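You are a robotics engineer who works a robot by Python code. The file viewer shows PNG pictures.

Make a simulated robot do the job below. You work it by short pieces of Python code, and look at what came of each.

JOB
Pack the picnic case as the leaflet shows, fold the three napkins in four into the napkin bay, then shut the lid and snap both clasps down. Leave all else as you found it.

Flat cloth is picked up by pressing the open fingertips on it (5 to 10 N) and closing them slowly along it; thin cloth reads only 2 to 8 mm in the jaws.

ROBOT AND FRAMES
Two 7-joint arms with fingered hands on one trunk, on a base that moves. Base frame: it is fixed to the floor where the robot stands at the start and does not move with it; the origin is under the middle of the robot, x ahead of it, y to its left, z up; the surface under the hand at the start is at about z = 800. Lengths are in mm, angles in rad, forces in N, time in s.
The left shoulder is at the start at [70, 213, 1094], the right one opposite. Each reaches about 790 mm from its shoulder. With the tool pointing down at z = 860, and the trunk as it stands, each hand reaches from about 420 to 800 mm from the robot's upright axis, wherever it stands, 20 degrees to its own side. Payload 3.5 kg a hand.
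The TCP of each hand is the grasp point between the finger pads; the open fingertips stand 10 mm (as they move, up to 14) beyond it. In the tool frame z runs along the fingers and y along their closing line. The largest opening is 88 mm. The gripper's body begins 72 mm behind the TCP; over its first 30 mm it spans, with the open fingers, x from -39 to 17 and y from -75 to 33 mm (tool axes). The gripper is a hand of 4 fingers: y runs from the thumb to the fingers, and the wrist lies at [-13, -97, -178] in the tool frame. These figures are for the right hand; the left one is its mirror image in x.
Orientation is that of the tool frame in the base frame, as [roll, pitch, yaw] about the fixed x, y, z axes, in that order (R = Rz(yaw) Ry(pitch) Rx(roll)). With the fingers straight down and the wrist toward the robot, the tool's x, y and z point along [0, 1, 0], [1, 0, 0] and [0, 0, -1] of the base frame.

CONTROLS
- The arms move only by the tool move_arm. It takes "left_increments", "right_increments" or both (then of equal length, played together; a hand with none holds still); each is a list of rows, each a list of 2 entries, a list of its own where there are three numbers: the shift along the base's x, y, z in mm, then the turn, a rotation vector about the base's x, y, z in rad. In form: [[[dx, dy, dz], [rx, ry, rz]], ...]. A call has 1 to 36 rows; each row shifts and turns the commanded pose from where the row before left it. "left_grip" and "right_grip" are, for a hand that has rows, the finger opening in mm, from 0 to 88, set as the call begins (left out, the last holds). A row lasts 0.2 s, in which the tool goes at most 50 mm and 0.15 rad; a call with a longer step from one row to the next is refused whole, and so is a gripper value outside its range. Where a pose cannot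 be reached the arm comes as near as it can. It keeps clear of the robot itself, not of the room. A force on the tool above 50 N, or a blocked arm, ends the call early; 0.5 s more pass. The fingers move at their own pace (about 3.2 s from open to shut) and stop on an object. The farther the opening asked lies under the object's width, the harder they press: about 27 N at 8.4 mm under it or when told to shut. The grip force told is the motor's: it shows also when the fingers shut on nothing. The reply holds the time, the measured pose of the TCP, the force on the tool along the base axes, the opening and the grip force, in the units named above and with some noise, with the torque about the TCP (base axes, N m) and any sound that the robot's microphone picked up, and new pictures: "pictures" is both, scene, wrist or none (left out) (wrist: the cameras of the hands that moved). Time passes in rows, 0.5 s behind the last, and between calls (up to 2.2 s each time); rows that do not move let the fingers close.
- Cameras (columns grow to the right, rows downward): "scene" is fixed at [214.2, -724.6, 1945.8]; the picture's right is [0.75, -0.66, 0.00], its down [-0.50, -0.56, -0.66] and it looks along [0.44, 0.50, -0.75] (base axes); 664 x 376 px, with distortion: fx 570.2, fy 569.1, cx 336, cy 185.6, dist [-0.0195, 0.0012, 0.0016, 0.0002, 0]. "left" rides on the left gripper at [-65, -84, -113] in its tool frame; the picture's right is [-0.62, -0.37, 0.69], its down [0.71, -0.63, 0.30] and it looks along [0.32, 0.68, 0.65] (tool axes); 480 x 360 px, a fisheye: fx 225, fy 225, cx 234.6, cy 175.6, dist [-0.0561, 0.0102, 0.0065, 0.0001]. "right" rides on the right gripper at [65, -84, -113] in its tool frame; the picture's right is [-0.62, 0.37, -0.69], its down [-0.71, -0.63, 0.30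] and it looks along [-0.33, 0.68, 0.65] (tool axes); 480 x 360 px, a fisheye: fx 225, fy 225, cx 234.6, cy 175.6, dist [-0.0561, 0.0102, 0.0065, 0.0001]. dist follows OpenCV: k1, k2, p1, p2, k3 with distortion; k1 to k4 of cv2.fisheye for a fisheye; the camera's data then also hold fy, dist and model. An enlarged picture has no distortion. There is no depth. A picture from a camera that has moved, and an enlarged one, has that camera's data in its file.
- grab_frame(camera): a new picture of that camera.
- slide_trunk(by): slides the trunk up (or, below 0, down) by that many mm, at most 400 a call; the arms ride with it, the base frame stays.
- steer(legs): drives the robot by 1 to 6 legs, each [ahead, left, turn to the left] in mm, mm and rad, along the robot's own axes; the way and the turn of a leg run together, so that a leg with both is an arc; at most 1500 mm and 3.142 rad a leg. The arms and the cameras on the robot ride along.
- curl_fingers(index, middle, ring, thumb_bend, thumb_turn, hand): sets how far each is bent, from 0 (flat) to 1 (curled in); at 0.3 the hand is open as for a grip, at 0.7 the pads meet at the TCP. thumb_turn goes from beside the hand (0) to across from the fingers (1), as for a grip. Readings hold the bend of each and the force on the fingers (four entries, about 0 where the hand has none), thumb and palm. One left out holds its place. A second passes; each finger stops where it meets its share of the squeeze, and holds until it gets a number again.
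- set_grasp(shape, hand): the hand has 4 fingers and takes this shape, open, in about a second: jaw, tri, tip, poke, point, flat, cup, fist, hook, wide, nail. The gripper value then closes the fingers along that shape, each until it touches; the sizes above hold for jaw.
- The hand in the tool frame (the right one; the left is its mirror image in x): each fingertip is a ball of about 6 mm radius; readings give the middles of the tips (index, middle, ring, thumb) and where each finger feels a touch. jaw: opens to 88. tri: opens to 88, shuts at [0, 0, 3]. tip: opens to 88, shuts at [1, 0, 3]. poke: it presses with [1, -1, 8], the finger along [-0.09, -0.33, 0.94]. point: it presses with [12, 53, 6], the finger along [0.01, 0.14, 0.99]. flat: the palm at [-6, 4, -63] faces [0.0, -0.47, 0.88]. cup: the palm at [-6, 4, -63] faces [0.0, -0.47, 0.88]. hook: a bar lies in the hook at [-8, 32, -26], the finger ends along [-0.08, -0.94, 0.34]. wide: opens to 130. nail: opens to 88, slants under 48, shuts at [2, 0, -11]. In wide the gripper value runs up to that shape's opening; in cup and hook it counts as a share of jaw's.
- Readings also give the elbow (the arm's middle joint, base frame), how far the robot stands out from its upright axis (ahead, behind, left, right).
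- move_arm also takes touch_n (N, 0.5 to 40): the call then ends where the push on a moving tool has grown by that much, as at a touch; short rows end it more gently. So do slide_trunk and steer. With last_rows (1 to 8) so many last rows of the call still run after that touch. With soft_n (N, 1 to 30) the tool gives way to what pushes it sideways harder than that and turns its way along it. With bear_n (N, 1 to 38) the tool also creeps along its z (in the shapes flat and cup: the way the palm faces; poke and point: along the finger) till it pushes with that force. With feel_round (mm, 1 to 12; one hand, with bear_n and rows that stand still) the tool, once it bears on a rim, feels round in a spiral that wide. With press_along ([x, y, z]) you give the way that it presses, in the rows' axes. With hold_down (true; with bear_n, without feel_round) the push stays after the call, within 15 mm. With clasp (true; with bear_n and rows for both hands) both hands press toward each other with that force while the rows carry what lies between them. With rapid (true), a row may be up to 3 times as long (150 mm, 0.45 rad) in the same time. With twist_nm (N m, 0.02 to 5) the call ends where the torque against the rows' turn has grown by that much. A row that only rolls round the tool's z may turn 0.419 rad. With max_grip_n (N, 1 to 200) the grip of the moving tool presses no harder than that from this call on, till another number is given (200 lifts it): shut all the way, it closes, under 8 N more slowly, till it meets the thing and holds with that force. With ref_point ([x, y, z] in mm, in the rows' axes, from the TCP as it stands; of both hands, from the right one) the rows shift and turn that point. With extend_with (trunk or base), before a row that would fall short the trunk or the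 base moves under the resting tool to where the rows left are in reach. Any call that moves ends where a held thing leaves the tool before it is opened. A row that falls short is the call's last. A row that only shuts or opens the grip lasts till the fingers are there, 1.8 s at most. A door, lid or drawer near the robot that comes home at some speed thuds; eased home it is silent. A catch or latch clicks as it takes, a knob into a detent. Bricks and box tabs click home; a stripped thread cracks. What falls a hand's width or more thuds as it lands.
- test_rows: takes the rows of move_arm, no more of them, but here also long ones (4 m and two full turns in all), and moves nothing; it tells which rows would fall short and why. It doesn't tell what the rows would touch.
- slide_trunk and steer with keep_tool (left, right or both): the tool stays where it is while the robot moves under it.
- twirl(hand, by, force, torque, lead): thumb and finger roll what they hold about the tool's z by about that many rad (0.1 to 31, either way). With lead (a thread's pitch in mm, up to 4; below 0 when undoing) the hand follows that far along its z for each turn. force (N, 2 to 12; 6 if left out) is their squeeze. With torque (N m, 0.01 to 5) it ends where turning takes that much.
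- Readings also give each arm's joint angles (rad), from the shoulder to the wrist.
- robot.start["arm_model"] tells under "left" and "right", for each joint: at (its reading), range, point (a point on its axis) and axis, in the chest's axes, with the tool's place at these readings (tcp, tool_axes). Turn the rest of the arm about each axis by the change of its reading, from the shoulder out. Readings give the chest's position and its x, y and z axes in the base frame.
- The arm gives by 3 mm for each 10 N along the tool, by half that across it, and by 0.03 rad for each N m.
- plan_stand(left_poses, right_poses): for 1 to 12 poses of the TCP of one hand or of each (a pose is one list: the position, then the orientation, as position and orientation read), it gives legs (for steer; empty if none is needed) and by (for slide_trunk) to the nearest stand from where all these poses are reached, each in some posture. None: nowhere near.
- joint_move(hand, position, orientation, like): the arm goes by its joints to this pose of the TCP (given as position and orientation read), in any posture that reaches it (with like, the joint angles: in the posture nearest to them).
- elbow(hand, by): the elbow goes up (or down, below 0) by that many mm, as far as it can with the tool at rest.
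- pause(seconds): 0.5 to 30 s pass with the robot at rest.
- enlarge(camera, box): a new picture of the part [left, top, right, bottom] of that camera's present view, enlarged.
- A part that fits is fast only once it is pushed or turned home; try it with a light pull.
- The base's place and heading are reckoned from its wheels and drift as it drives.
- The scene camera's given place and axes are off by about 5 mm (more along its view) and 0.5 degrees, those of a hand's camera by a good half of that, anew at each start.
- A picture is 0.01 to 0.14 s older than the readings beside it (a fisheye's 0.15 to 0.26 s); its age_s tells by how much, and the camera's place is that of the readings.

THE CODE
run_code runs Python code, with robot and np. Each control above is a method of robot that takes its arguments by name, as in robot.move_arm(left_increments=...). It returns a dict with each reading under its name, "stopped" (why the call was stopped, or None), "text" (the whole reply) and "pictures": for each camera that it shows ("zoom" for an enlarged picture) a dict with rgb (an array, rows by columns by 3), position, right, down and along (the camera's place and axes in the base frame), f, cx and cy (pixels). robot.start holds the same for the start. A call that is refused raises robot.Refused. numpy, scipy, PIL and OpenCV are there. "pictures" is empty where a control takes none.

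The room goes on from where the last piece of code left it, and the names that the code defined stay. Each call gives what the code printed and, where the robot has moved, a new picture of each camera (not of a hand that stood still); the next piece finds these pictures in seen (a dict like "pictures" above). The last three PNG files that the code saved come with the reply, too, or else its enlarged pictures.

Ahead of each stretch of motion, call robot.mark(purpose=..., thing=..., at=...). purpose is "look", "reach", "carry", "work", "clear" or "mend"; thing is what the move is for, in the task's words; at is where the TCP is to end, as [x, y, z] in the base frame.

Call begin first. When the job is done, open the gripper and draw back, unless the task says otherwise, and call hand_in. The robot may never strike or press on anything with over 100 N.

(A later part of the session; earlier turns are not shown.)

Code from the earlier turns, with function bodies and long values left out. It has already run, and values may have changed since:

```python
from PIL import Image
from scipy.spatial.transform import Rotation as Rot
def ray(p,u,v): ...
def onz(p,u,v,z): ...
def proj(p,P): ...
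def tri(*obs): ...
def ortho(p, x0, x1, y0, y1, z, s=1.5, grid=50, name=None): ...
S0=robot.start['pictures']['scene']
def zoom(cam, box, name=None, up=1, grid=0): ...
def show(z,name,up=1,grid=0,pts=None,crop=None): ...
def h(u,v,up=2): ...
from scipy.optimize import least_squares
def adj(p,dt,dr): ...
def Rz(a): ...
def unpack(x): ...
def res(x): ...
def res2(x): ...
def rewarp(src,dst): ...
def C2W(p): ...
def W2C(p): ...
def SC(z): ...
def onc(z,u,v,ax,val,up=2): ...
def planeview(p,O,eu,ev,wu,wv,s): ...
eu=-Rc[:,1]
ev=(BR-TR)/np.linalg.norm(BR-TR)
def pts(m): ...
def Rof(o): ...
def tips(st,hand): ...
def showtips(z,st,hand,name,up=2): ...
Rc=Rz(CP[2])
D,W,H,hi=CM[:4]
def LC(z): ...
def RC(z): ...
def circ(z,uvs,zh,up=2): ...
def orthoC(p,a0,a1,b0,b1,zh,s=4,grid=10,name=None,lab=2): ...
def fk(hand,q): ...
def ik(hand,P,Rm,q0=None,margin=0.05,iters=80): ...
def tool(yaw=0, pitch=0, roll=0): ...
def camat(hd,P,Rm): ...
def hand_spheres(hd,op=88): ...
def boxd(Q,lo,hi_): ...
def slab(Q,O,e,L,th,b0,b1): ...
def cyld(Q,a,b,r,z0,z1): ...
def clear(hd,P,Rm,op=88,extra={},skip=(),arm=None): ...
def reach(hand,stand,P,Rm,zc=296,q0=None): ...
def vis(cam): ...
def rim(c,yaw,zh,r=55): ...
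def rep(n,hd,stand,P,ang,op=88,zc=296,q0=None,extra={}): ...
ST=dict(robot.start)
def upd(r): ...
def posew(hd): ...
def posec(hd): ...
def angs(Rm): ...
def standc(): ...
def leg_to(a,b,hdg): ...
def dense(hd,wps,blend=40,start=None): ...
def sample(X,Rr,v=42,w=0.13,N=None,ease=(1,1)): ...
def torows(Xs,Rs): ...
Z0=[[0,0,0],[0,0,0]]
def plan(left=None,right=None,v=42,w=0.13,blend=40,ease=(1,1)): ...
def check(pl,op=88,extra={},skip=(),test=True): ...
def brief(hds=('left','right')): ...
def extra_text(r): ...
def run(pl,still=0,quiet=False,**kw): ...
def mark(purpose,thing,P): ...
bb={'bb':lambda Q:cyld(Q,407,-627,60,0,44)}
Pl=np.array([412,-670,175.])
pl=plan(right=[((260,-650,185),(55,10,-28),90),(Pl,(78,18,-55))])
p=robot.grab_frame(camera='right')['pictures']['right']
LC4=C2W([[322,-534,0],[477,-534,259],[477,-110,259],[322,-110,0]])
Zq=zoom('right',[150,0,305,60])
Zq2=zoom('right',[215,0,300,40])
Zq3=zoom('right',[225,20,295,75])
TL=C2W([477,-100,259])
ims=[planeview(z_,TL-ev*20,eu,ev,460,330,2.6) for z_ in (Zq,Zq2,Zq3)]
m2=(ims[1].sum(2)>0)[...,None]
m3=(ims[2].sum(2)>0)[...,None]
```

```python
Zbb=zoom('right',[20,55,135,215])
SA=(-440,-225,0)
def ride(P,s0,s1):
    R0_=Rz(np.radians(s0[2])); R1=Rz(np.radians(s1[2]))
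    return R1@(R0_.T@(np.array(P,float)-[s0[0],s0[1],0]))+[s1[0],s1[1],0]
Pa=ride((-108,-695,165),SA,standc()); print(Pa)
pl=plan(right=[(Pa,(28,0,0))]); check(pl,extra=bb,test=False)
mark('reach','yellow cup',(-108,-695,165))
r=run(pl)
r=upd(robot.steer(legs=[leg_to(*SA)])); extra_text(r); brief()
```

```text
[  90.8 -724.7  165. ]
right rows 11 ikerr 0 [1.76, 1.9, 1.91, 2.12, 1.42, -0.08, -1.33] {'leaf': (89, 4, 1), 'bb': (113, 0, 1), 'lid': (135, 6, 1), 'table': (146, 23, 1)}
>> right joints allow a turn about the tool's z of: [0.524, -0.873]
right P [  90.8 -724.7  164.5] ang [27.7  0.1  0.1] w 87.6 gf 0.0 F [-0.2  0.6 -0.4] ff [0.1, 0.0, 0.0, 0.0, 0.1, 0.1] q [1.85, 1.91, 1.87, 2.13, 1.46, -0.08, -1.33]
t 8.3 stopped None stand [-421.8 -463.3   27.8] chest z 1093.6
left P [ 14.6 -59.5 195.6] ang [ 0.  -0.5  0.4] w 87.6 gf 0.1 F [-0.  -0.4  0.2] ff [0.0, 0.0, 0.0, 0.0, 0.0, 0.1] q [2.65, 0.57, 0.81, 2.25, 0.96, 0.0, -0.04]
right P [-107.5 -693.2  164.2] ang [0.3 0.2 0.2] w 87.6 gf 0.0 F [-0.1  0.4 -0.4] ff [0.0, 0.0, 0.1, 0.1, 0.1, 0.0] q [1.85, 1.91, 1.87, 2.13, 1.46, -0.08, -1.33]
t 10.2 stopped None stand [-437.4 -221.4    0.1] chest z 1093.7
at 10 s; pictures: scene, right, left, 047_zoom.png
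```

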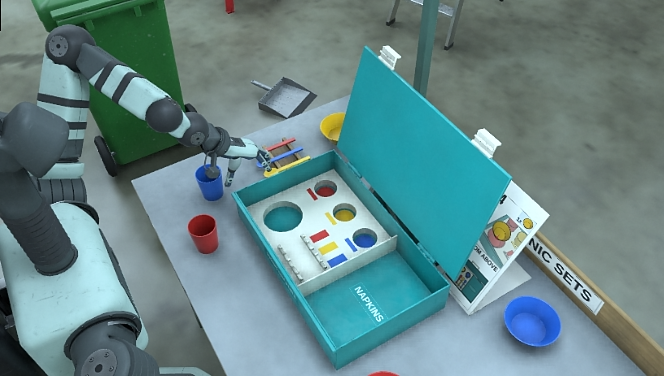

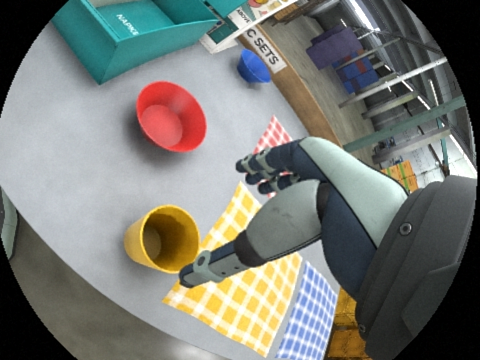

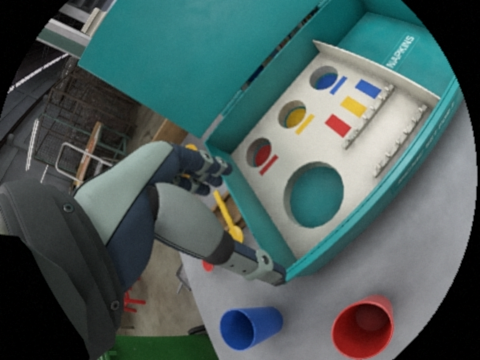

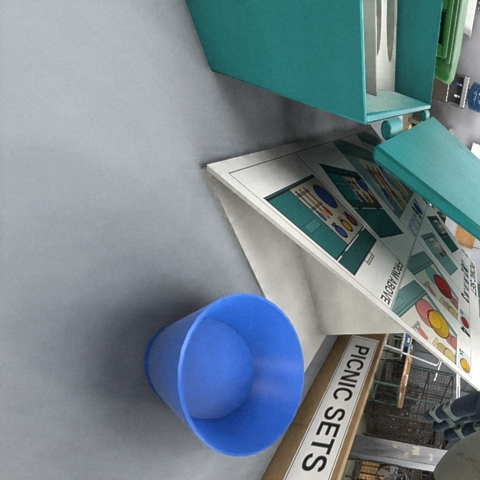

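```python
from scipy.ndimage import map_coordinates, gaussian_filter
def look(cam,Pc,rad=None,pad=8,name=None,up=2):
    # enlarge the part of cam's view around case-frame points
    if cam=='scene': p=SC(S0)
    else:
        P,Rm=posew(cam); p=camat(cam,P,Rm)
    Pc=np.atleast_2d(np.array(Pc,float))
    if rad: Pc=np.vstack([Pc+np.array(d)*rad for d in[(1,0,0),(-1,0,0),(0,1,0),(0,-1,0),(0,0,1),(0,0,-1)]])
    uv=proj(p,C2W(Pc)); hh,ww=p['rgb'].shape[:2]
    lo=np.clip(uv.min(0)-pad,0,[ww-12,hh-12]); hi_=np.clip(uv.max(0)+pad,lo+10,[ww,hh])
    z=zoom(cam,[lo[0],lo[1],hi_[0],hi_[1]],name,up)
    return SC(z) if cam=='scene' else z
def samp(im,uv): return np.stack([map_coordinates(im[...,k],[uv[...,1],uv[...,0]],order=1,mode='nearest') for k in range(3)],-1)
def colscore(rgb,c):
    r,g,b=[rgb[...,k]+8. for k in range(3)]; s_=r+g+b
    return {'r':(r-np.maximum(g,b))/s_,'y':(np.minimum(r,g)-b)/s_,'b':(b-np.maximum(r,g))/s_,'t':(np.minimum(g,b)-r)/s_,'l':s_/765,'d':-s_/765}[c]
def edgefit(z,model,x0,prior,ranges=(10,6,4,3),minstep=0.03):
    # model(x)->(camera, points, inward points, colour keys); edges: colour inside, not outside
    im=np.stack([gaussian_filter(z['rgb'][...,k].astype(float),0.7) for k in range(3)],-1); x=np.array(x0,float); hh,ww=im.shape[:2]
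    for rg in ranges:
        cam,Pm,Tn,In,keys=model(x); uv=proj(cam,Pm); tn=proj(cam,Pm+Tn*.5)-uv; n=np.stack([-tn[:,1],tn[:,0]],1); n/=np.linalg.norm(n,axis=1)[:,None]+1e-9
        n*=np.sign(((proj(cam,Pm+In*.5)-uv)*n).sum(1))[:,None]
        ss=np.arange(-rg-1.5,rg+1.51,.25); G=uv[:,None]+ss[None,:,None]*n[:,None]; C=samp(im,G)
        sc=np.stack([colscore(C[i],k) for i,k in enumerate(keys)]); g=sc[:,12:]-sc[:,:-12]; j=g.argmax(1); off=ss[6:-6][j]; gm=g.max(1)
        ok=(gm>minstep)&(j>0)&(j<g.shape[1]-1)&(uv.min(1)>2)&(uv[:,0]<ww-3)&(uv[:,1]<hh-3); tg=uv+off[:,None]*n
        def rr(x):
            cam,Pm=model(x)[:2]; return np.r_[((proj(cam,Pm)-tg)*n).sum(1)[ok]/0.7,(x-np.array(x0))/np.array(prior)]
        s_=least_squares(rr,x,loss='cauchy',x_scale=np.array(prior,float)); x=s_.x
    e=s_.fun[:ok.sum()]*0.7
    return x,dict(n=int((np.abs(e)<1.2).sum()),of=len(Pm),med=round(float(np.median(np.abs(e))),2))
LAB=[('r',182.5,193.5,-75.6,-31.3),('y',182.5,193.5,-171,-126.8),('b',182.5,193.5,-266.3,-222),('r',113.5,158.3,-193.2,-171.2),('y',113.5,158.3,-235.3,-213.2),('b',113.5,158.3,-277.3,-255.3)]
WELL={'r':(228.3,-53.7),'y':(228.3,-149.0),'b':(228.3,-244.4),'bowl':(88.3,-78.7)}
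def seg(A,B,In,k,n):
    A=np.array(A,float);B=np.array(B,float); T=(B-A)/np.linalg.norm(B-A)
    return [(A+(B-A)*s_,T,np.array(In,float),k) for s_ in np.linspace(.1,.9,n)]
def ring(c,r,zh,k,n=24,a0=0,a1=360):
    return [(np.array([c[0]+r*np.cos(a),c[1]+r*np.sin(a),zh]),np.array([-np.sin(a),np.cos(a),0]),-np.array([np.cos(a),np.sin(a),0]),k) for a in np.radians(np.linspace(a0,a1,n,endpoint=False))]
def case_edges():
    E=[]
    for k,a0,a1,b0,b1 in LAB:
        E+=seg((a0,b0,hi),(a1,b0,hi),(0,1,0),k,5)+seg((a0,b1,hi),(a1,b1,hi),(0,-1,0),k,5)+seg((a0,b0,hi),(a0,b1,hi),(1,0,0),k,5)+seg((a1,b0,hi),(a1,b1,hi),(-1,0,0),k,5)
    E+=seg((D-3,-3,hi),(D-3,-296,hi),(1,0,0),'t',20)+seg((3,-3,hi),(D-3,-3,hi),(0,1,0),'t',20)+seg((3,-3,hi),(3,-296,hi),(-1,0,0),'t',20)
    E+=ring(WELL['bowl'],50.0,hi,'d',30)
    return E
def reg(z,E=None,init=None,name=None,rot=0.012,hd=None):
    E=case_edges() if E is None else E
    Pm=C2W([e[0] for e in E]); Tn=np.array([e[1] for e in E])@Rc.T; In=np.array([e[2] for e in E])@Rc.T; keys=[e[3] for e in E]
    if init is None:
        Q=np.array([[a0+(a1-a0)*u,b0+(b1-b0)*v,hi] for k,a0,a1,b0,b1 in LAB for u in(.15,.5,.85) for v in(.1,.5,.9)]); ks=[l[0] for l in LAB for _ in range(9)]; best=None; im=z['rgb'].astype(float)
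        for dz in(-8,0,8):
          for da in np.arange(-21,22,3):
            for db in np.arange(-21,22,3):
                C=samp(im,proj(z,C2W(Q-[da,db,dz]))); sc=sum(np.clip(colscore(C[9*i:9*i+9],l[0]),0,.15).sum() for i,l in enumerate(LAB))-1e-4*np.linalg.norm([da,db,dz])
                if best is None or sc>best[0]: best=(sc,(da,db,dz))
        init=best[1]
    x0=np.r_[Rc@np.array(init,float),0,0,0]
    x,info=edgefit(z,lambda x:(adj(z,x[:3],x[3:]),Pm,Tn,In,keys),x0,[8,8,8,rot,rot,rot])
    q=adj(z,x[:3],x[3:])
    if name: show(q,name,2,pts=Pm)
    if hd:
        P=posew(hd)[0]; d=(q['position']+Rot.from_rotvec(x[3:]).apply(P-z['position'])-P)@Rc
        print(hd,'true-told at TCP',d,'rot deg',np.round(np.degrees(x[3:]@Rc),2).tolist(),info); return q,d
    return q,x
def fitrim(z,c,r,zh,k,free_z=True,name=None,base=None,sr=15):
    # silhouette of a cone frustum (rim r at zh; base=(r0,z0))
    def model(x):
        cc=x[:2]; C=W2C(z['position']); E=[]
        r0,z0=base; zt=x[2]; zb=zt-(zh-z0)
        sl=(r-r0)/(zh-z0); v=C[:2]-cc; dist=np.linalg.norm(v); az=np.degrees(np.arctan2(v[1],v[0])); rc=r+sl*(C[2]-zt)
        half=np.degrees(np.arccos(np.clip(rc/dist,-1,1))) if dist>rc else 0
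        E+=ring(cc,r,zt,k,60,az+half,az+360-half)
        if base_vis:
            E+=ring(cc,r0,zb,k,12,az-half,az+half)
            for sg in(-1,1):
                a=np.radians(az+sg*half); u=np.array([np.cos(a),np.sin(a),0]); E+=seg(np.r_[cc,zb]+u*r0,np.r_[cc,zt]+u*r,-u,k,10)
        return z,C2W([e[0] for e in E]),np.array([e[1] for e in E])@Rc.T,np.array([e[2] for e in E])@Rc.T,[e[3] for e in E]
    C=W2C(z['position']); base_vis=np.linalg.norm(C[:2]-c)>1.15*(r+(r-base[0])/(zh-base[1])*(C[2]-zh))
    x,info=edgefit(z,model,[c[0],c[1],zh],[20,20,10 if free_z else .01],ranges=(3*sr,2*sr,sr,8,4,3),minstep=0.05)
    if name: show(z,name,2,pts=model(x)[1])
    print('fit',x,info); return x
def cupat(hd,c,k,name=None,**kw):
    z=look(hd,[(c[0],c[1],80),(c[0],c[1],20)],38); return fitrim(z,np.array(c,float),34.4,80,k,name=name,base=(26.5,0),**kw),z
def bowlat(hd,c,k,name=None,zh=44,**kw):
    z=look(hd,[(c[0]+u,c[1]+v,zh) for u,v in[(66,0),(-66,0),(0,66),(0,-66),(47,47),(-47,47),(47,-47),(-47,-47)]]+[(c[0],c[1],zh-50)]); return fitrim(z,np.array(c,float),60,zh,k,name=name,base=(39,zh-41),**kw),z
zl=look('left',[(0,0,27),(285,0,27),(285,-297,27),(0,-297,27)],pad=-5)
q,dL=reg(zl,name='z1.png',hd='left')
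xY,z=cupat('right',(-115,-698),'y','z2.png')
xR,z=cupat('left',(-105,-44),'r','z3.png')
xB,z=cupat('left',(-26,108),'b')
xRB,z=bowlat('right',(38,-603),'r')
```

```text
left true-told at TCP [ 6.8 -2.1  6.8] rot deg [-0.96, 0.39, -0.27] {'n': 184, 'of': 210, 'med': 0.49}
fit [-114.3 -698.7   84.6] {'n': 47, 'of': 92, 'med': 0.53}
fit [-113.2  -41.6   75.5] {'n': 70, 'of': 92, 'med': 0.29}
fit [-34.5 111.2  78.5] {'n': 78, 'of': 92, 'med': 0.31}
fit [  38.3 -607.1   47.6] {'n': 66, 'of': 92, 'med': 0.46}
at 10 s; pictures: z1.png, z2.png, z3.png
```

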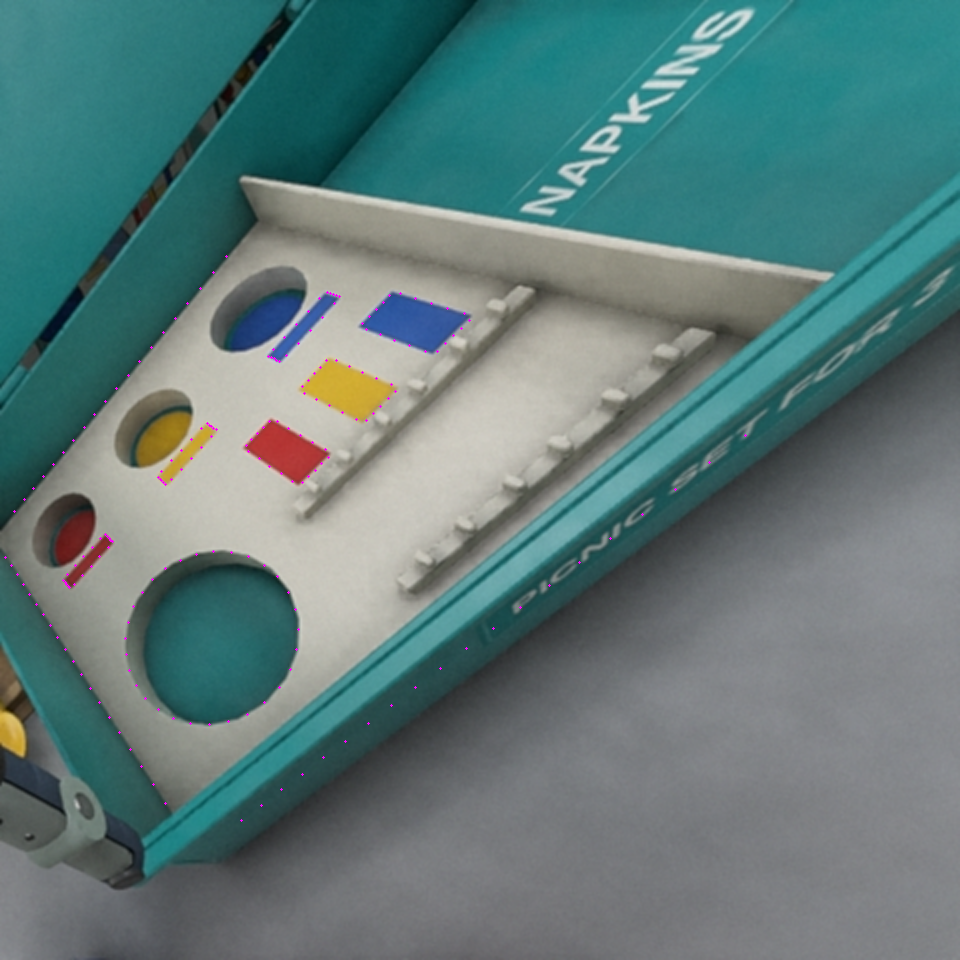

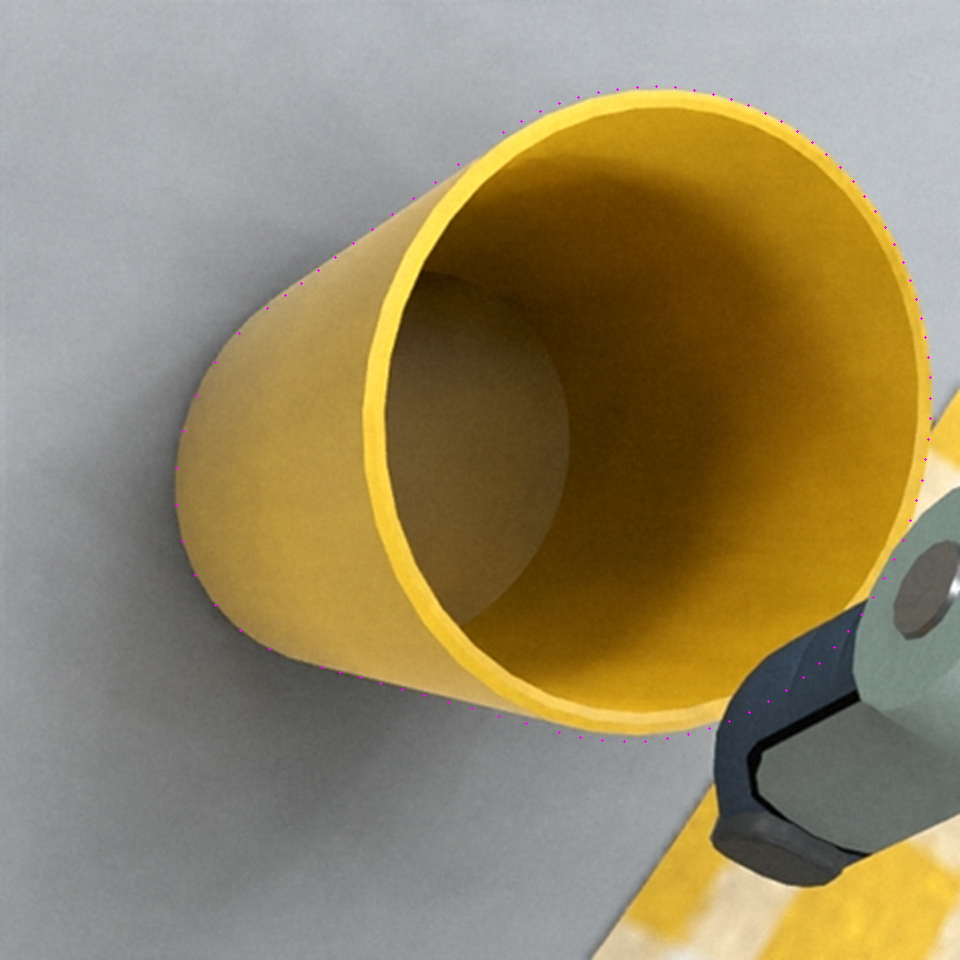

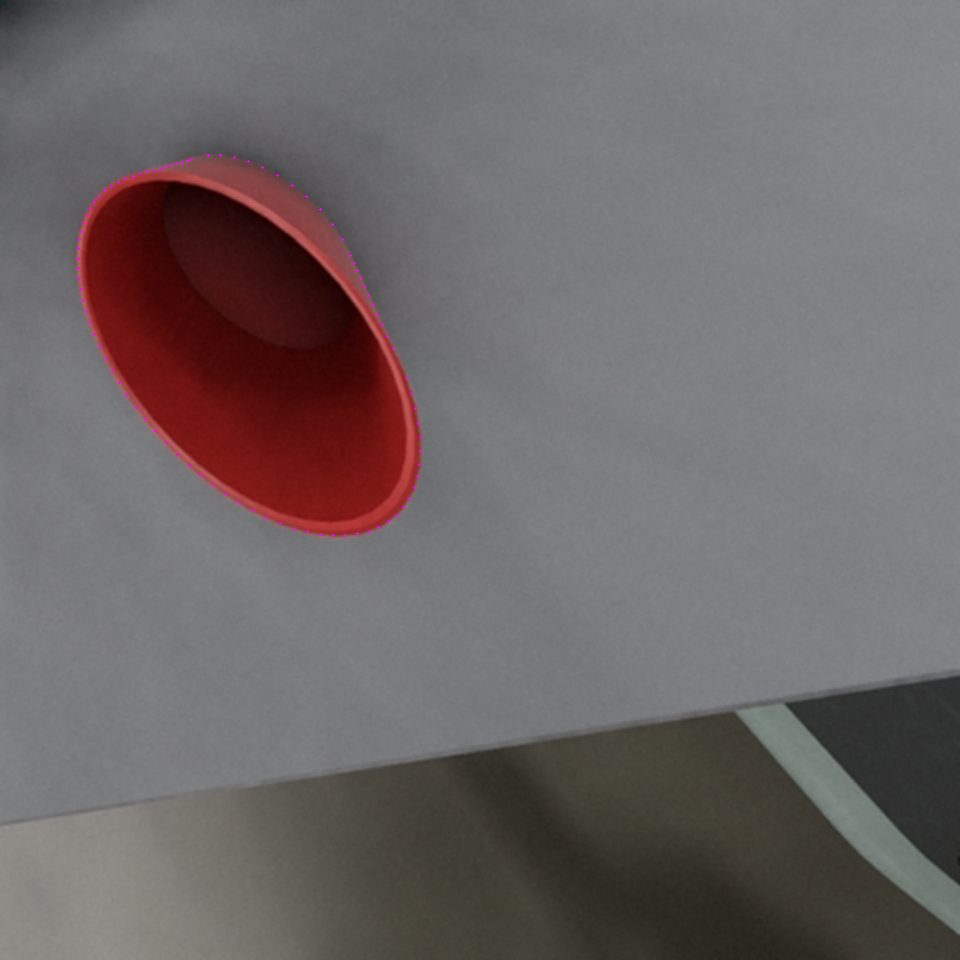

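```python
def cupgrasp(hd,c,yaw,zt):
    Rm=tool(yaw); return np.array([c[0],c[1],zt])+Rm[:,0]*(3 if hd=='right' else -3)
s_=standc()
for y in(35,45,55): rep('yelwell','right',s_,cupgrasp('right',WELL['y'],y,66),(y,0,0),74)
for y in(-45,-55): rep('redwell','left',s_,cupgrasp('left',WELL['r'],y,66),(y,0,0),74); rep('bluewell','left',s_,cupgrasp('left',WELL['b'],y,66),(y,0,0),74)
gY=cupgrasp('right',xY,0,xY[2]-17)
check(plan(right=[(gY+[0,0,45],(0,0,0)),(gY,(0,0,0))],v=25))
gR=cupgrasp('left',xR,-75,xR[2]-17)
pl=plan(left=[(gR+[0,0,60],(-75,0,0))]); check(pl)
check(plan(left=[(gR+[0,0,60],(-75,0,0)),(gR,)]))
```

```text
yelwell (35, 0, 0) err 0 0.0 [1.77, -0.24, 0.71, 0.65, 0.44, -0.44, -0.77] {'back': (-4, 13), 'lid': (13, 14), 'table': (57, 0), 'leaf': (64, 12)}
   yelwell (45, 0, 0) err 0 0.0 [1.73, -0.23, 0.7, 0.57, 0.35, -0.57, -0.91] {'back': (-1, 13), 'lid': (16, 14), 'table': (57, 0), 'leaf': (66, 12)}
   yelwell (55, 0, 0) err 0 0.0 [1.65, -0.26, 0.66, 0.37, 0.25, -0.76, -1.03] {'back': (3, 13), 'lid': (19, 14), 'table': (57, 0), 'leaf': (69, 12)}
   redwell (-45, 0, 0) err 0 0.0 [1.88, 0.37, 0.7, 1.02, 0.26, -0.54, -1.23] {'back': (-1, 13), 'leftw': (15, 1), 'lid': (16, 14), 'table': (57, 0)}
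   bluewell (-45, 0, 0) err 0 0.0 [1.79, -0.07, 0.76, 0.78, 0.35, -0.48, -0.98] {'back': (-1, 13), 'div': (9, 4), 'lid': (16, 14), 'table': (57, 0)}
   redwell (-55, 0, 0) err 0 0.0 [1.83, 0.35, 0.69, 0.89, 0.21, -0.72, -1.36] {'back': (3, 13), 'leftw': (10, 0), 'lid': (19, 14), 'table': (57, 0)}
   bluewell (-55, 0, 0) err 0 0.0 [1.74, -0.08, 0.74, 0.65, 0.28, -0.65, -1.12] {'back': (3, 13), 'div': (5, 4), 'lid': (19, 14), 'table': (57, 0)}
right rows 6 ikerr 0 [1.8, 2.05, 1.49, 2.15, 1.09, 0.08, -1.49] {'table': (59, 0, 6), 'front': (203, 5, 4), 'rightw': (205, 5, 4), 'div': (383, 23, 6)}
every row is in reach
right fingertips at the last pose, as now bent (base frame): [[451.0, -523.0, 864.0], [449.0, -537.0, 864.0], [447.0, -551.0, 867.0], [353.0, -511.0, 865.0]]
left rows 12 ikerr 0 [2.6, 1.24, 0.65, 2.46, 0.73, -0.32, -1.59] {'front': (42, 12, 8), 'leftw': (77, 12, 6), 'table': (109, 0, 12), 'div': (219, 4, 8)}
every row is in reach
left fingertips at the last pose, as now bent (base frame): [[514.0, 75.0, 915.0], [528.0, 76.0, 914.0], [542.0, 77.0, 917.0], [511.0, 175.0, 916.0]]
left rows 13 ikerr 0 [2.42, 1.2, 0.54, 2.44, 0.59, -0.15, -1.74] {'front': (42, 12, 8), 'table': (49, 0, 13), 'leftw': (77, 12, 6), 'div': (217, 13, 13)}
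every row is in reach
left fingertips at the last pose, as now bent (base frame): [[514.0, 76.0, 855.0], [528.0, 76.0, 854.0], [542.0, 77.0, 857.0], [511.0, 175.0, 856.0]]
at 10 s; pictures: scene
```

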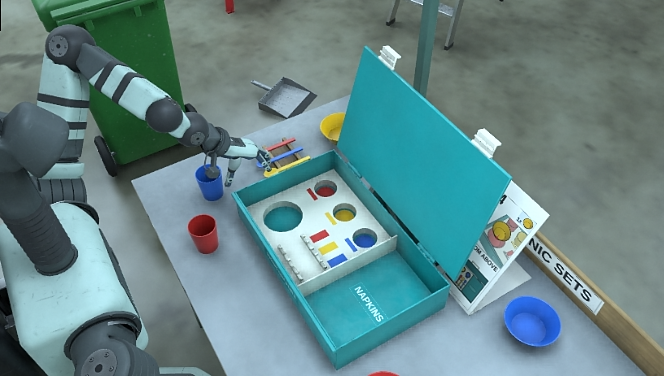

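```python
mark('reach','red cup',gR)
r=run(pl)
xR,z=cupat('left',xR[:2],'r','z1.png')
z=look('left',W2C(tips(ST,'left')),15); showtips(z,ST,'left','z2.png')
```

```text
>> left joints allow a turn about the tool's z of: [1.571, 0.0]
left P [-116.1  -40.   119. ] ang [-75.2  -0.1  -0.1] w 87.6 gf 0.1 F [ 0.  -0.1 -0.1] ff [0.0, 0.0, 0.0, 0.0, 0.0, 0.0] q [2.67, 1.23, 0.58, 2.47, 0.71, -0.33, -1.59]
t 13.8 stopped None stand [-439.8 -221.9   -0.1] chest z 1093.6
fit [-111.3  -49.6   77.1] {'n': 69, 'of': 92, 'med': 0.27}
at 14 s; pictures: scene, left, z1.png, z2.png
```

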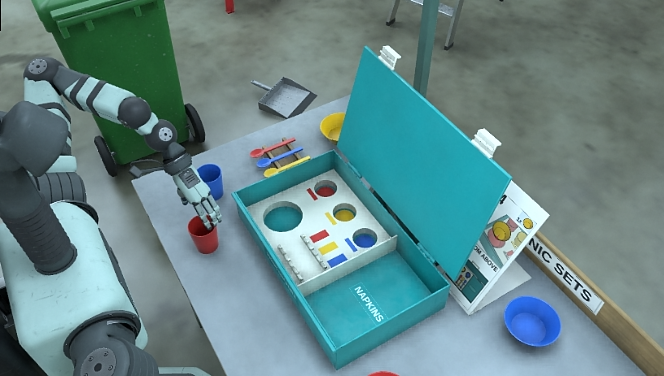

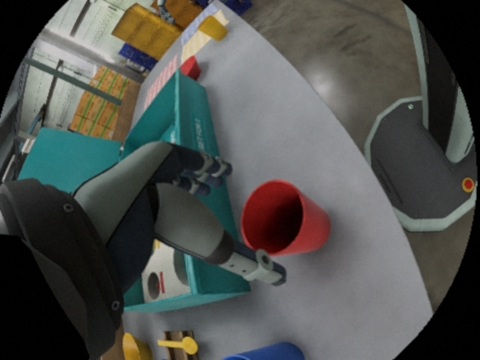

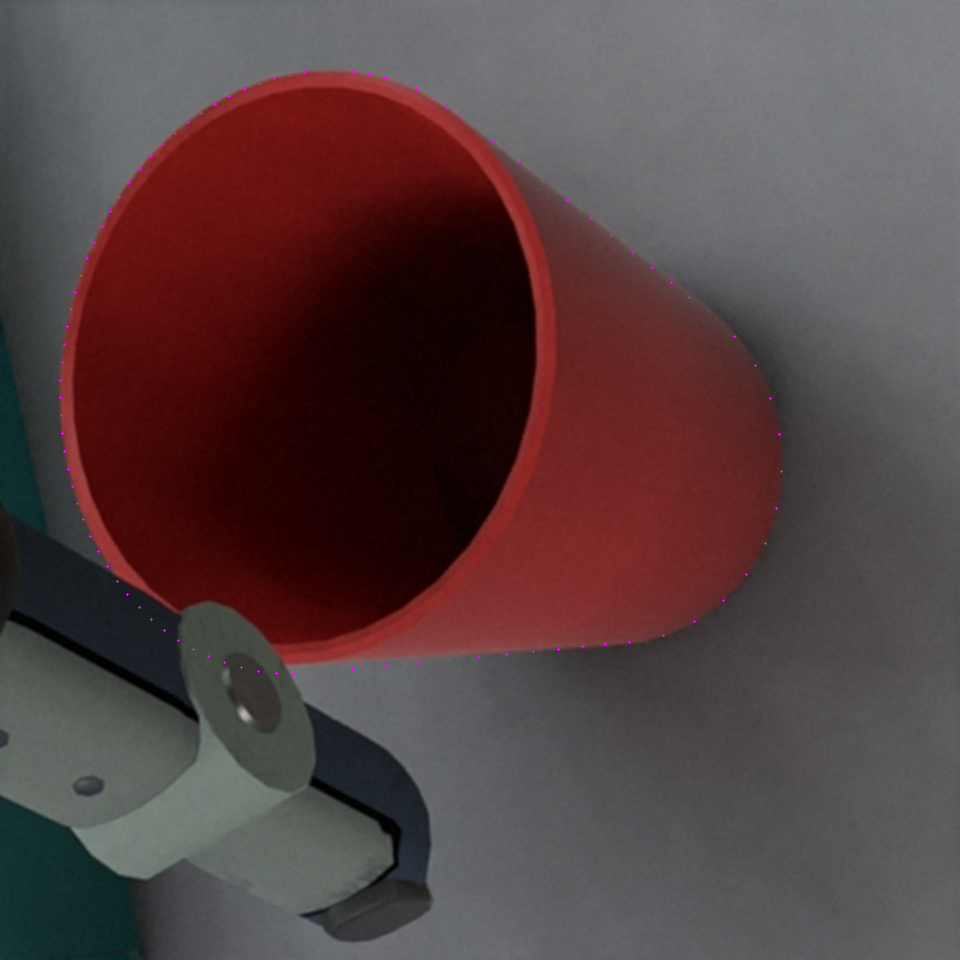

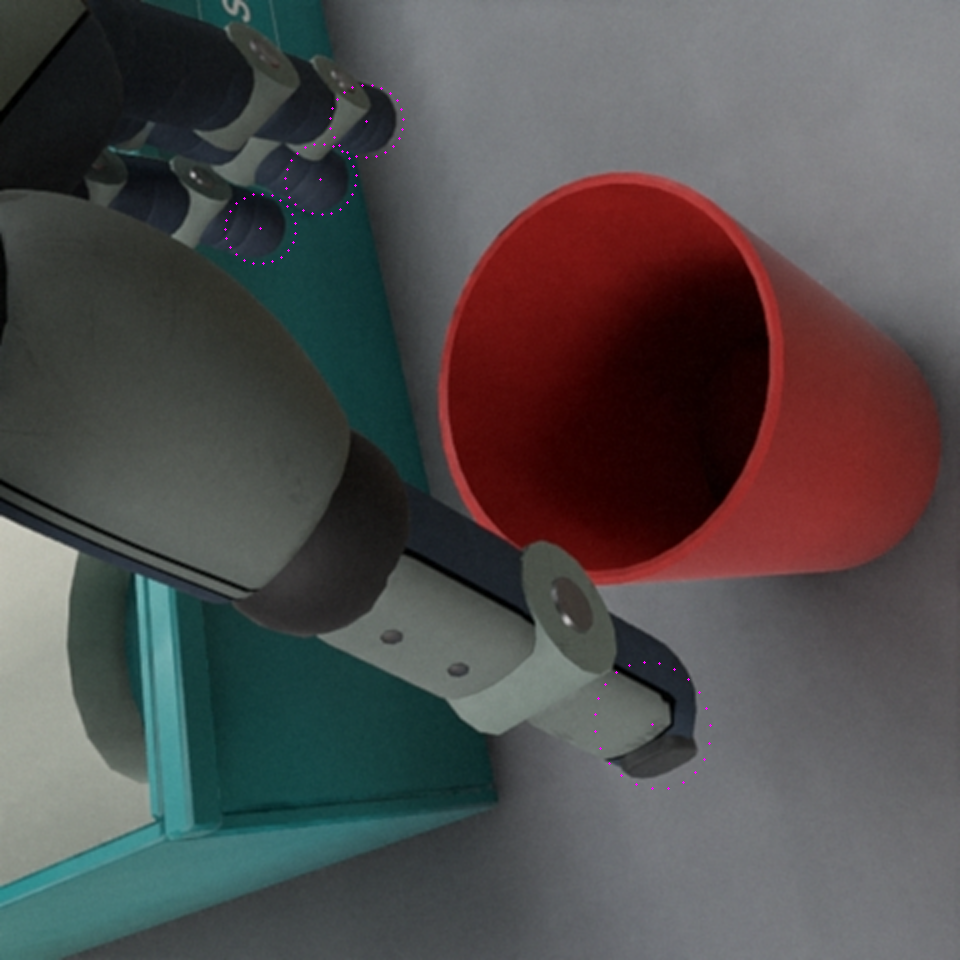

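```python
gR=cupgrasp('left',xR,-75,xR[2]-17)
pl=plan(left=[(gR+[0,0,32],(-75,0,0),10),(gR,)],right=[(gY+[0,0,45],(0,0,0),15),(gY,)],v=24)
mark('reach','red cup and yellow cup',gR)
r=run(pl)
def grip(still=1,quiet=False,**kw):
    a={}; hds=[]
    for hd in('left','right'):
        if hd in kw: a[hd+'_increments']=[Z0]*still; a[hd+'_grip']=kw.pop(hd); hds.append(hd)
    r=upd(robot.move_arm(**a,**kw)); extra_text(r)
    if not quiet: brief(hds)
    return r
r=grip(left=55,right=55,max_grip_n=9)
print(ST['left_fingertips'],ST['right_fingertips'])
```

```text
>> left joints allow a turn about the tool's z of: [1.92, -0.175]
right joints allow a turn about the tool's z of: [0.698, -1.222]
left P [-114.6  -50.3   59.5] ang [-75.1  -0.1  -0.2] w 87.6 gf 0.2 F [-0.2 -0.   0. ] ff [0.0, 0.0, 0.0, 0.1, 0.0, 0.0] q [2.4, 1.16, 0.55, 2.45, 0.56, -0.13, -1.71]
right P [-113.9 -696.7   67.7] ang [ 0.2  0.  -0.2] w 87.6 gf 0.1 F [-0.4  0.  -0.3] ff [0.1, 0.0, 0.0, 0.0, 0.1, 0.1] q [1.71, 2.05, 1.54, 2.15, 1.03, 0.07, -1.49]
t 16.1 stopped None stand [-439.8 -221.9   -0.1] chest z 1094.5
>> left_touch: [[-3.8, 31.2, 2.2], [8.6, 31.4, 3.7], -, [-2.3, -32.4, -22.2]]
right_touch: [[4.6, 31.2, 2.4], [-7.7, 33.0, 3.5], [-20.4, 29.6, 0.6], [-1.6, -29.5, 1.7]]
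left joints allow a turn about the tool's z of: [1.92, -0.175]
right joints allow a turn about the tool's z of: [0.698, -1.222]
left P [-114.6  -50.3   59.4] ang [-75.1  -0.1  -0.2] w 60.5 gf 9.2 F [-0.   0.1  0. ] ff [6.5, 1.7, 0.1, 0.1, 8.1, 0.0] q [2.4, 1.16, 0.55, 2.45, 0.56, -0.13, -1.71]
right P [-114.  -696.7   67.7] ang [ 0.2  0.  -0.2] w 57.8 gf 8.6 F [-0.3  0.  -0.3] ff [4.7, 2.6, 0.7, 0.0, 7.9, 0.0] q [1.71, 2.05, 1.54, 2.15, 1.03, 0.07, -1.49]
t 17.8 stopped None stand [-439.7 -221.9   -0.1] chest z 1094.5
[[-4.5, 36.1, 3.8], [9.5, 35.6, 2.5], [23.5, 32.5, -0.4], [-0.3, -34.0, 3.3]] [[4.8, 34.9, 3.5], [-9.0, 37.1, 2.8], [-22.9, 32.6, -0.2], [-0.1, -34.9, 3.5]]
at 18 s; pictures: scene, right, left
```

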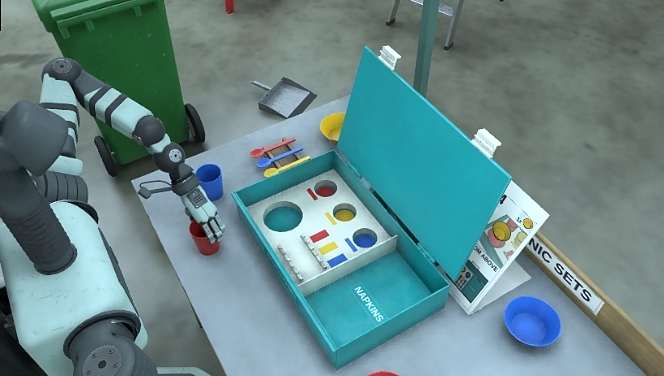

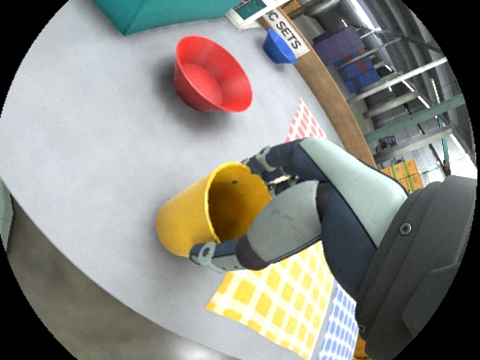

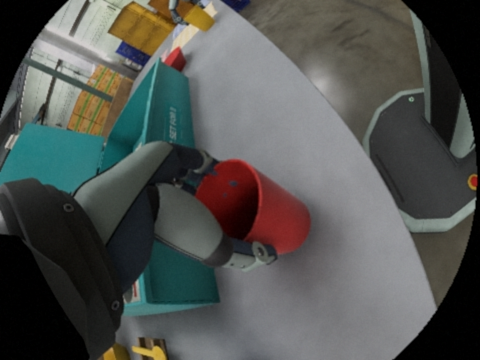

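```python
zR=posec('left')[0][2]; zY=posec('right')[0][2]
pR=cupgrasp('left',WELL['r'],-55,zR+27+24)+[-5,2,0]
pl=plan(left=[(gR+[8,0,125],(-73,0,0),60),(pR+[-10,0,70],(-55,0,0),45),(pR,)],right=[(gY+[0,0,120],(5,0,0),60),((-40,-560,200),(30,0,0))],v=38)
check(pl,op=66,test=False)
mark('carry','red cup',pR-[0,0,48])
r=run(pl)
zl=look('left',[(40,-20,27),(285,0,27),(285,-297,27),(100,-297,27)],pad=0)
q,dL=reg(zl,name='z1.png',hd='left')
zs=look('scene',[(228,-54,60)],70,name='z2.png')
```

```text
left rows 14 ikerr 0 [1.91, 0.38, 0.77, 0.93, 0.36, -0.75, -1.43] {'leftw': (16, 0, 14), 'back': (17, 12, 14), 'lid': (30, 13, 14), 'front': (63, 13, 1)}
right rows 14 ikerr 5 [1.22, 1.52, 2.52, 2.12, 1.42, -0.23, -1.4] {'table': (70, 0, 1), 'front': (107, 4, 14), 'rightw': (107, 4, 14), 'div': (268, 4, 14)}
>> left_touch: [[-3.8, 32.2, 3.2], [8.0, 30.9, 3.8], -, [-1.0, -29.2, 2.8]]
right_touch: [[4.5, 30.4, 3.1], [-7.9, 33.3, 3.6], [-22.1, 29.5, -0.4], [0.1, -31.0, 2.1]]
left joints allow a turn about the tool's z of: [0.349, -1.745]
right joints allow a turn about the tool's z of: [0.175, -1.222]
left P [221.1 -53.7 110.3] ang [-55.    0.3   0.2] w 59.5 gf 9.3 F [-0.1 -0.1 -0.3] ff [6.2, 1.4, 0.0, 0.0, 7.4, 0.0] q [1.94, 0.39, 0.74, 0.99, 0.32, -0.72, -1.39]
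right P [ -39.8 -560.3  199.5] ang [29.9 -0.   0.3] w 55.9 gf 5.5 F [-0.2  0.3 -0.9] ff [4.0, 2.6, 1.1, 0.0, 7.1, 0.0] q [1.73, 1.52, 2.03, 2.12, 1.44, -0.26, -1.38]
t 21.9 stopped None stand [-439.7 -221.9   -0.1] chest z 1094.4
left true-told at TCP [ 3.6 -2.3  7.7] rot deg [-0.5, 0.21, -0.5] {'n': 180, 'of': 210, 'med': 0.49}
at 22 s; pictures: scene, right, left, z1.png, z2.png
```

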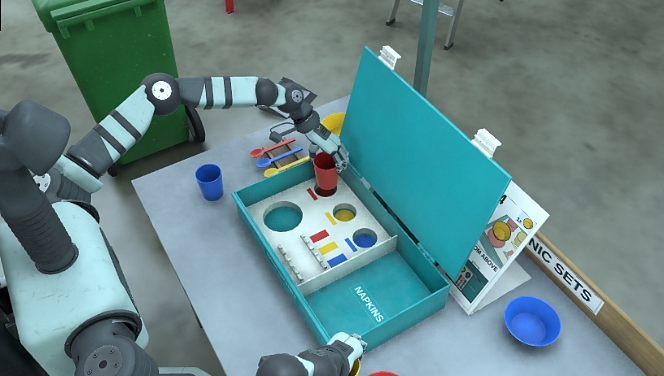

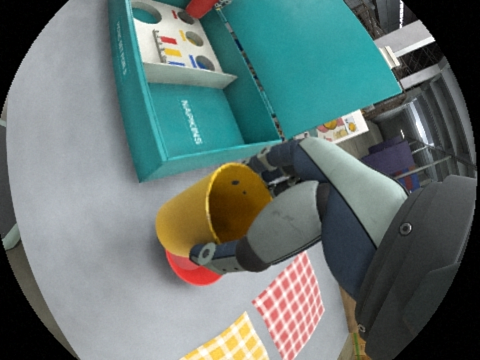

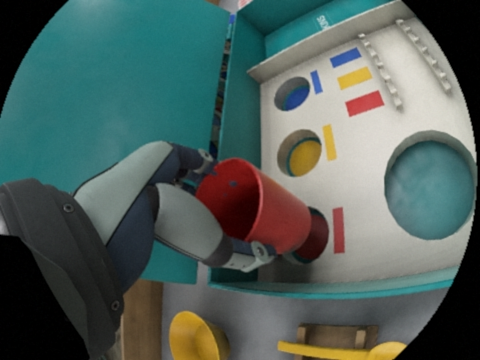

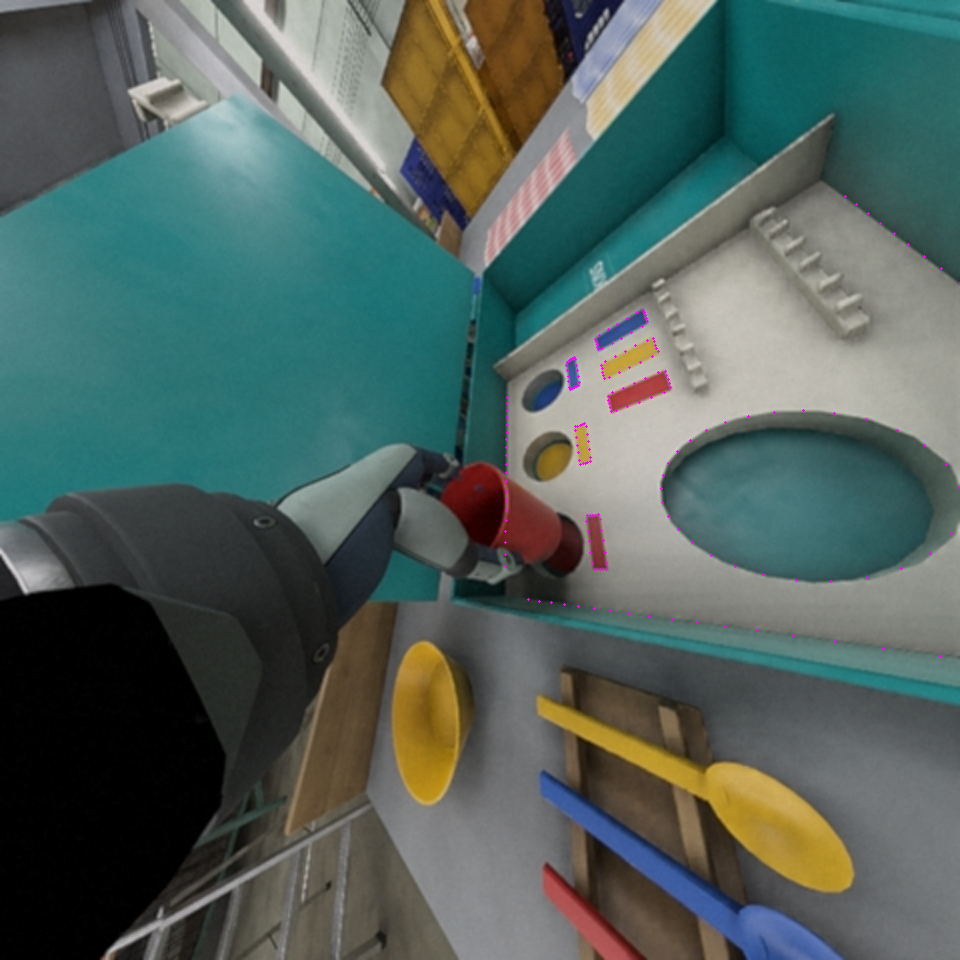

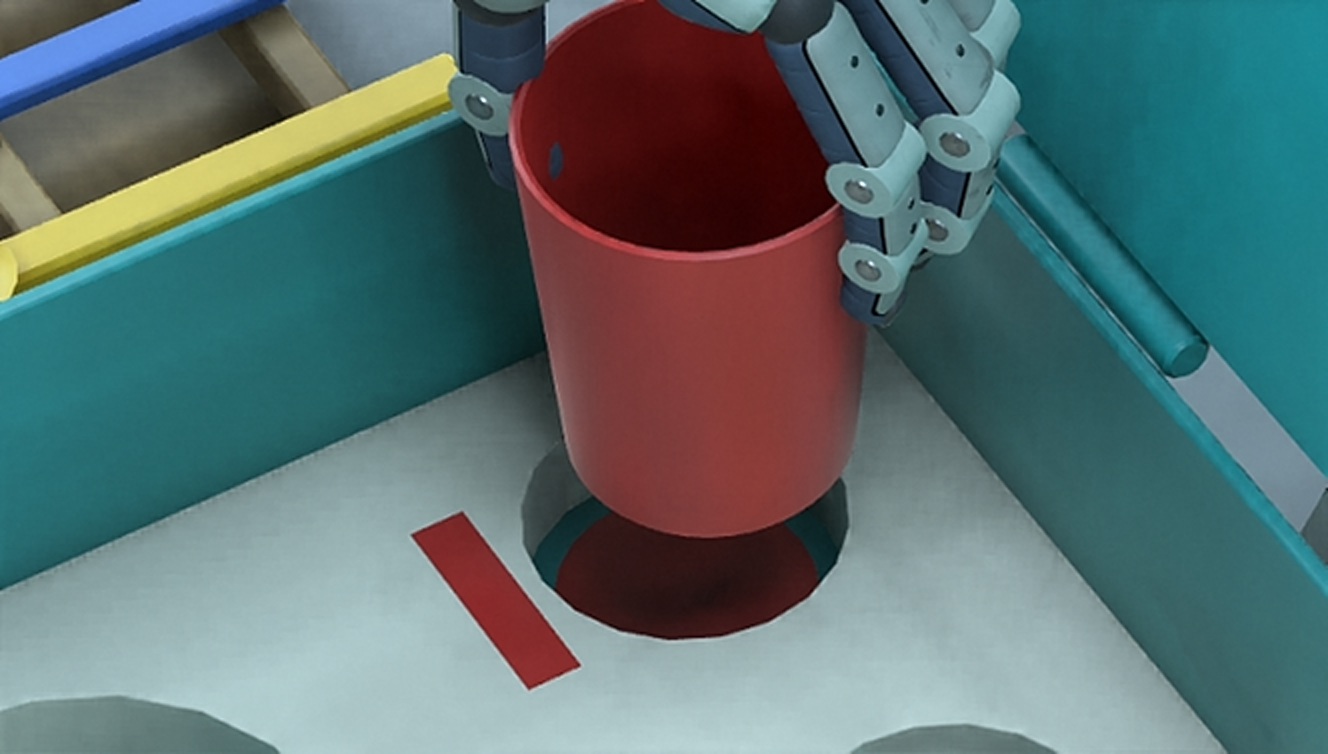

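```python
def cone_sil(C,x,r1,r0,hh,k,rim=True):
    # x: base centre (3), tilt (2); C camera position, all in case frame
    Rm=Rot.from_rotvec([x[3],x[4],0]).as_matrix(); Cl=(C-x[:3])@Rm; sl=(r1-r0)/hh
    dist=np.hypot(*Cl[:2]); az=np.degrees(np.arctan2(Cl[1],Cl[0])); rc=r0+sl*Cl[2]
    half=np.degrees(np.arccos(np.clip(rc/dist,-1,.999))); E=[]
    if rim: E+=ring((0,0),r1,hh,k,40,az+half,az+360-half)
    E+=ring((0,0),r0,0,k,16,az-half,az+half)
    for sg in(-1,1):
        a=np.radians(az+sg*half); u=np.array([np.cos(a),np.sin(a),0]); E+=seg(u*r0,u*r1+[0,0,hh],-u,k,12)
    return [(Rm@e[0]+x[:3],Rm@e[1],Rm@e[2],e[3]) for e in E]
def multifit(zs,model,x0,prior,mm=(5,3,2,1,.7),minstep=0.03,names=()):
    ims=[np.stack([gaussian_filter(z['rgb'][...,k].astype(float),0.7) for k in range(3)],-1) for z in zs]; x=np.array(x0,float)
    def arr(z,x):
        E=model(W2C(z['position']),x); return C2W([e[0] for e in E]),np.array([e[1] for e in E])@Rc.T,np.array([e[2] for e in E])@Rc.T,[e[3] for e in E]
    for m_ in mm:
        T=[]
        for z,im in zip(zs,ims):
            Pm,Tn,In,keys=arr(z,x); hh,ww=im.shape[:2]; ppm=z['f']/np.mean((Pm-z['position'])@z['along']); rg=max(2.5,round(m_*ppm))
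            uv=proj(z,Pm); tn=proj(z,Pm+Tn*.5)-uv; n=np.stack([-tn[:,1],tn[:,0]],1); n/=np.linalg.norm(n,axis=1)[:,None]+1e-9
            n*=np.sign(((proj(z,Pm+In*.5)-uv)*n).sum(1))[:,None]
            ss=np.arange(-rg-1.5,rg+1.51,.25); C=samp(im,uv[:,None]+ss[None,:,None]*n[:,None])
            sc=np.stack([colscore(C[i],k) for i,k in enumerate(keys)]); g=sc[:,12:]-sc[:,:-12]; j=g.argmax(1)
            ok=(g.max(1)>minstep)&(j>0)&(j<g.shape[1]-1)&(uv.min(1)>2)&(uv[:,0]<ww-3)&(uv[:,1]<hh-3); T.append((uv+ss[6:-6][j][:,None]*n,n,ok,ppm))
        def rr(x): return np.r_[np.concatenate([((proj(z,arr(z,x)[0])-tg)*n).sum(1)[ok]/ppm/0.25 for z,(tg,n,ok,ppm) in zip(zs,T)]),(x-np.array(x0))/np.array(prior)]
        s_=least_squares(rr,x,loss='cauchy',x_scale=np.array(prior,float)); x=s_.x
    e=s_.fun[:-len(x)]*.25
    for z,nm in zip(zs,names): show(z,nm,2,pts=arr(z,x)[0])
    return x,dict(n=int((np.abs(e)<.4).sum()),of=len(e),med=round(float(np.median(np.abs(e))),2))
def corr(z,z0,q):
    # apply the correction that turned z0 into q to another enlargement z of the same instant
    w=dict(z)
    for k in('position','right','down','along'): w[k]=q[k]
    return w
def heldcup(hd,k,q,d,depth,scene=True):
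    P,Rm=posec(hd); c=P+d+Rm[:,0]*(-3 if hd=='right' else 3)-[0,0,depth]
    zz=[corr(look(hd,[c-d,c-d+[0,0,70]],36),None,q)]
    if scene: zz.append(look('scene',[c+[0,0,30]],60))
    x,info=multifit(zz,lambda C,x:cone_sil(C,x,34.2,26.5,80,k),np.r_[c,0,0],[6,6,6,.08,.08],names=('z1.png','z2.png'))
    print('guess',c,'base',x[:3],'tilt',np.degrees(x[3:]),info); return x
xc=heldcup('left','r',q,dL,63)
```

```text
guess [227.2 -54.2  55. ] base [231.9 -61.5  53.8] tilt [-5.6 -6. ] {'n': 37, 'of': 52, 'med': 0.15}
at 22 s; pictures: z1.png, z2.png
```

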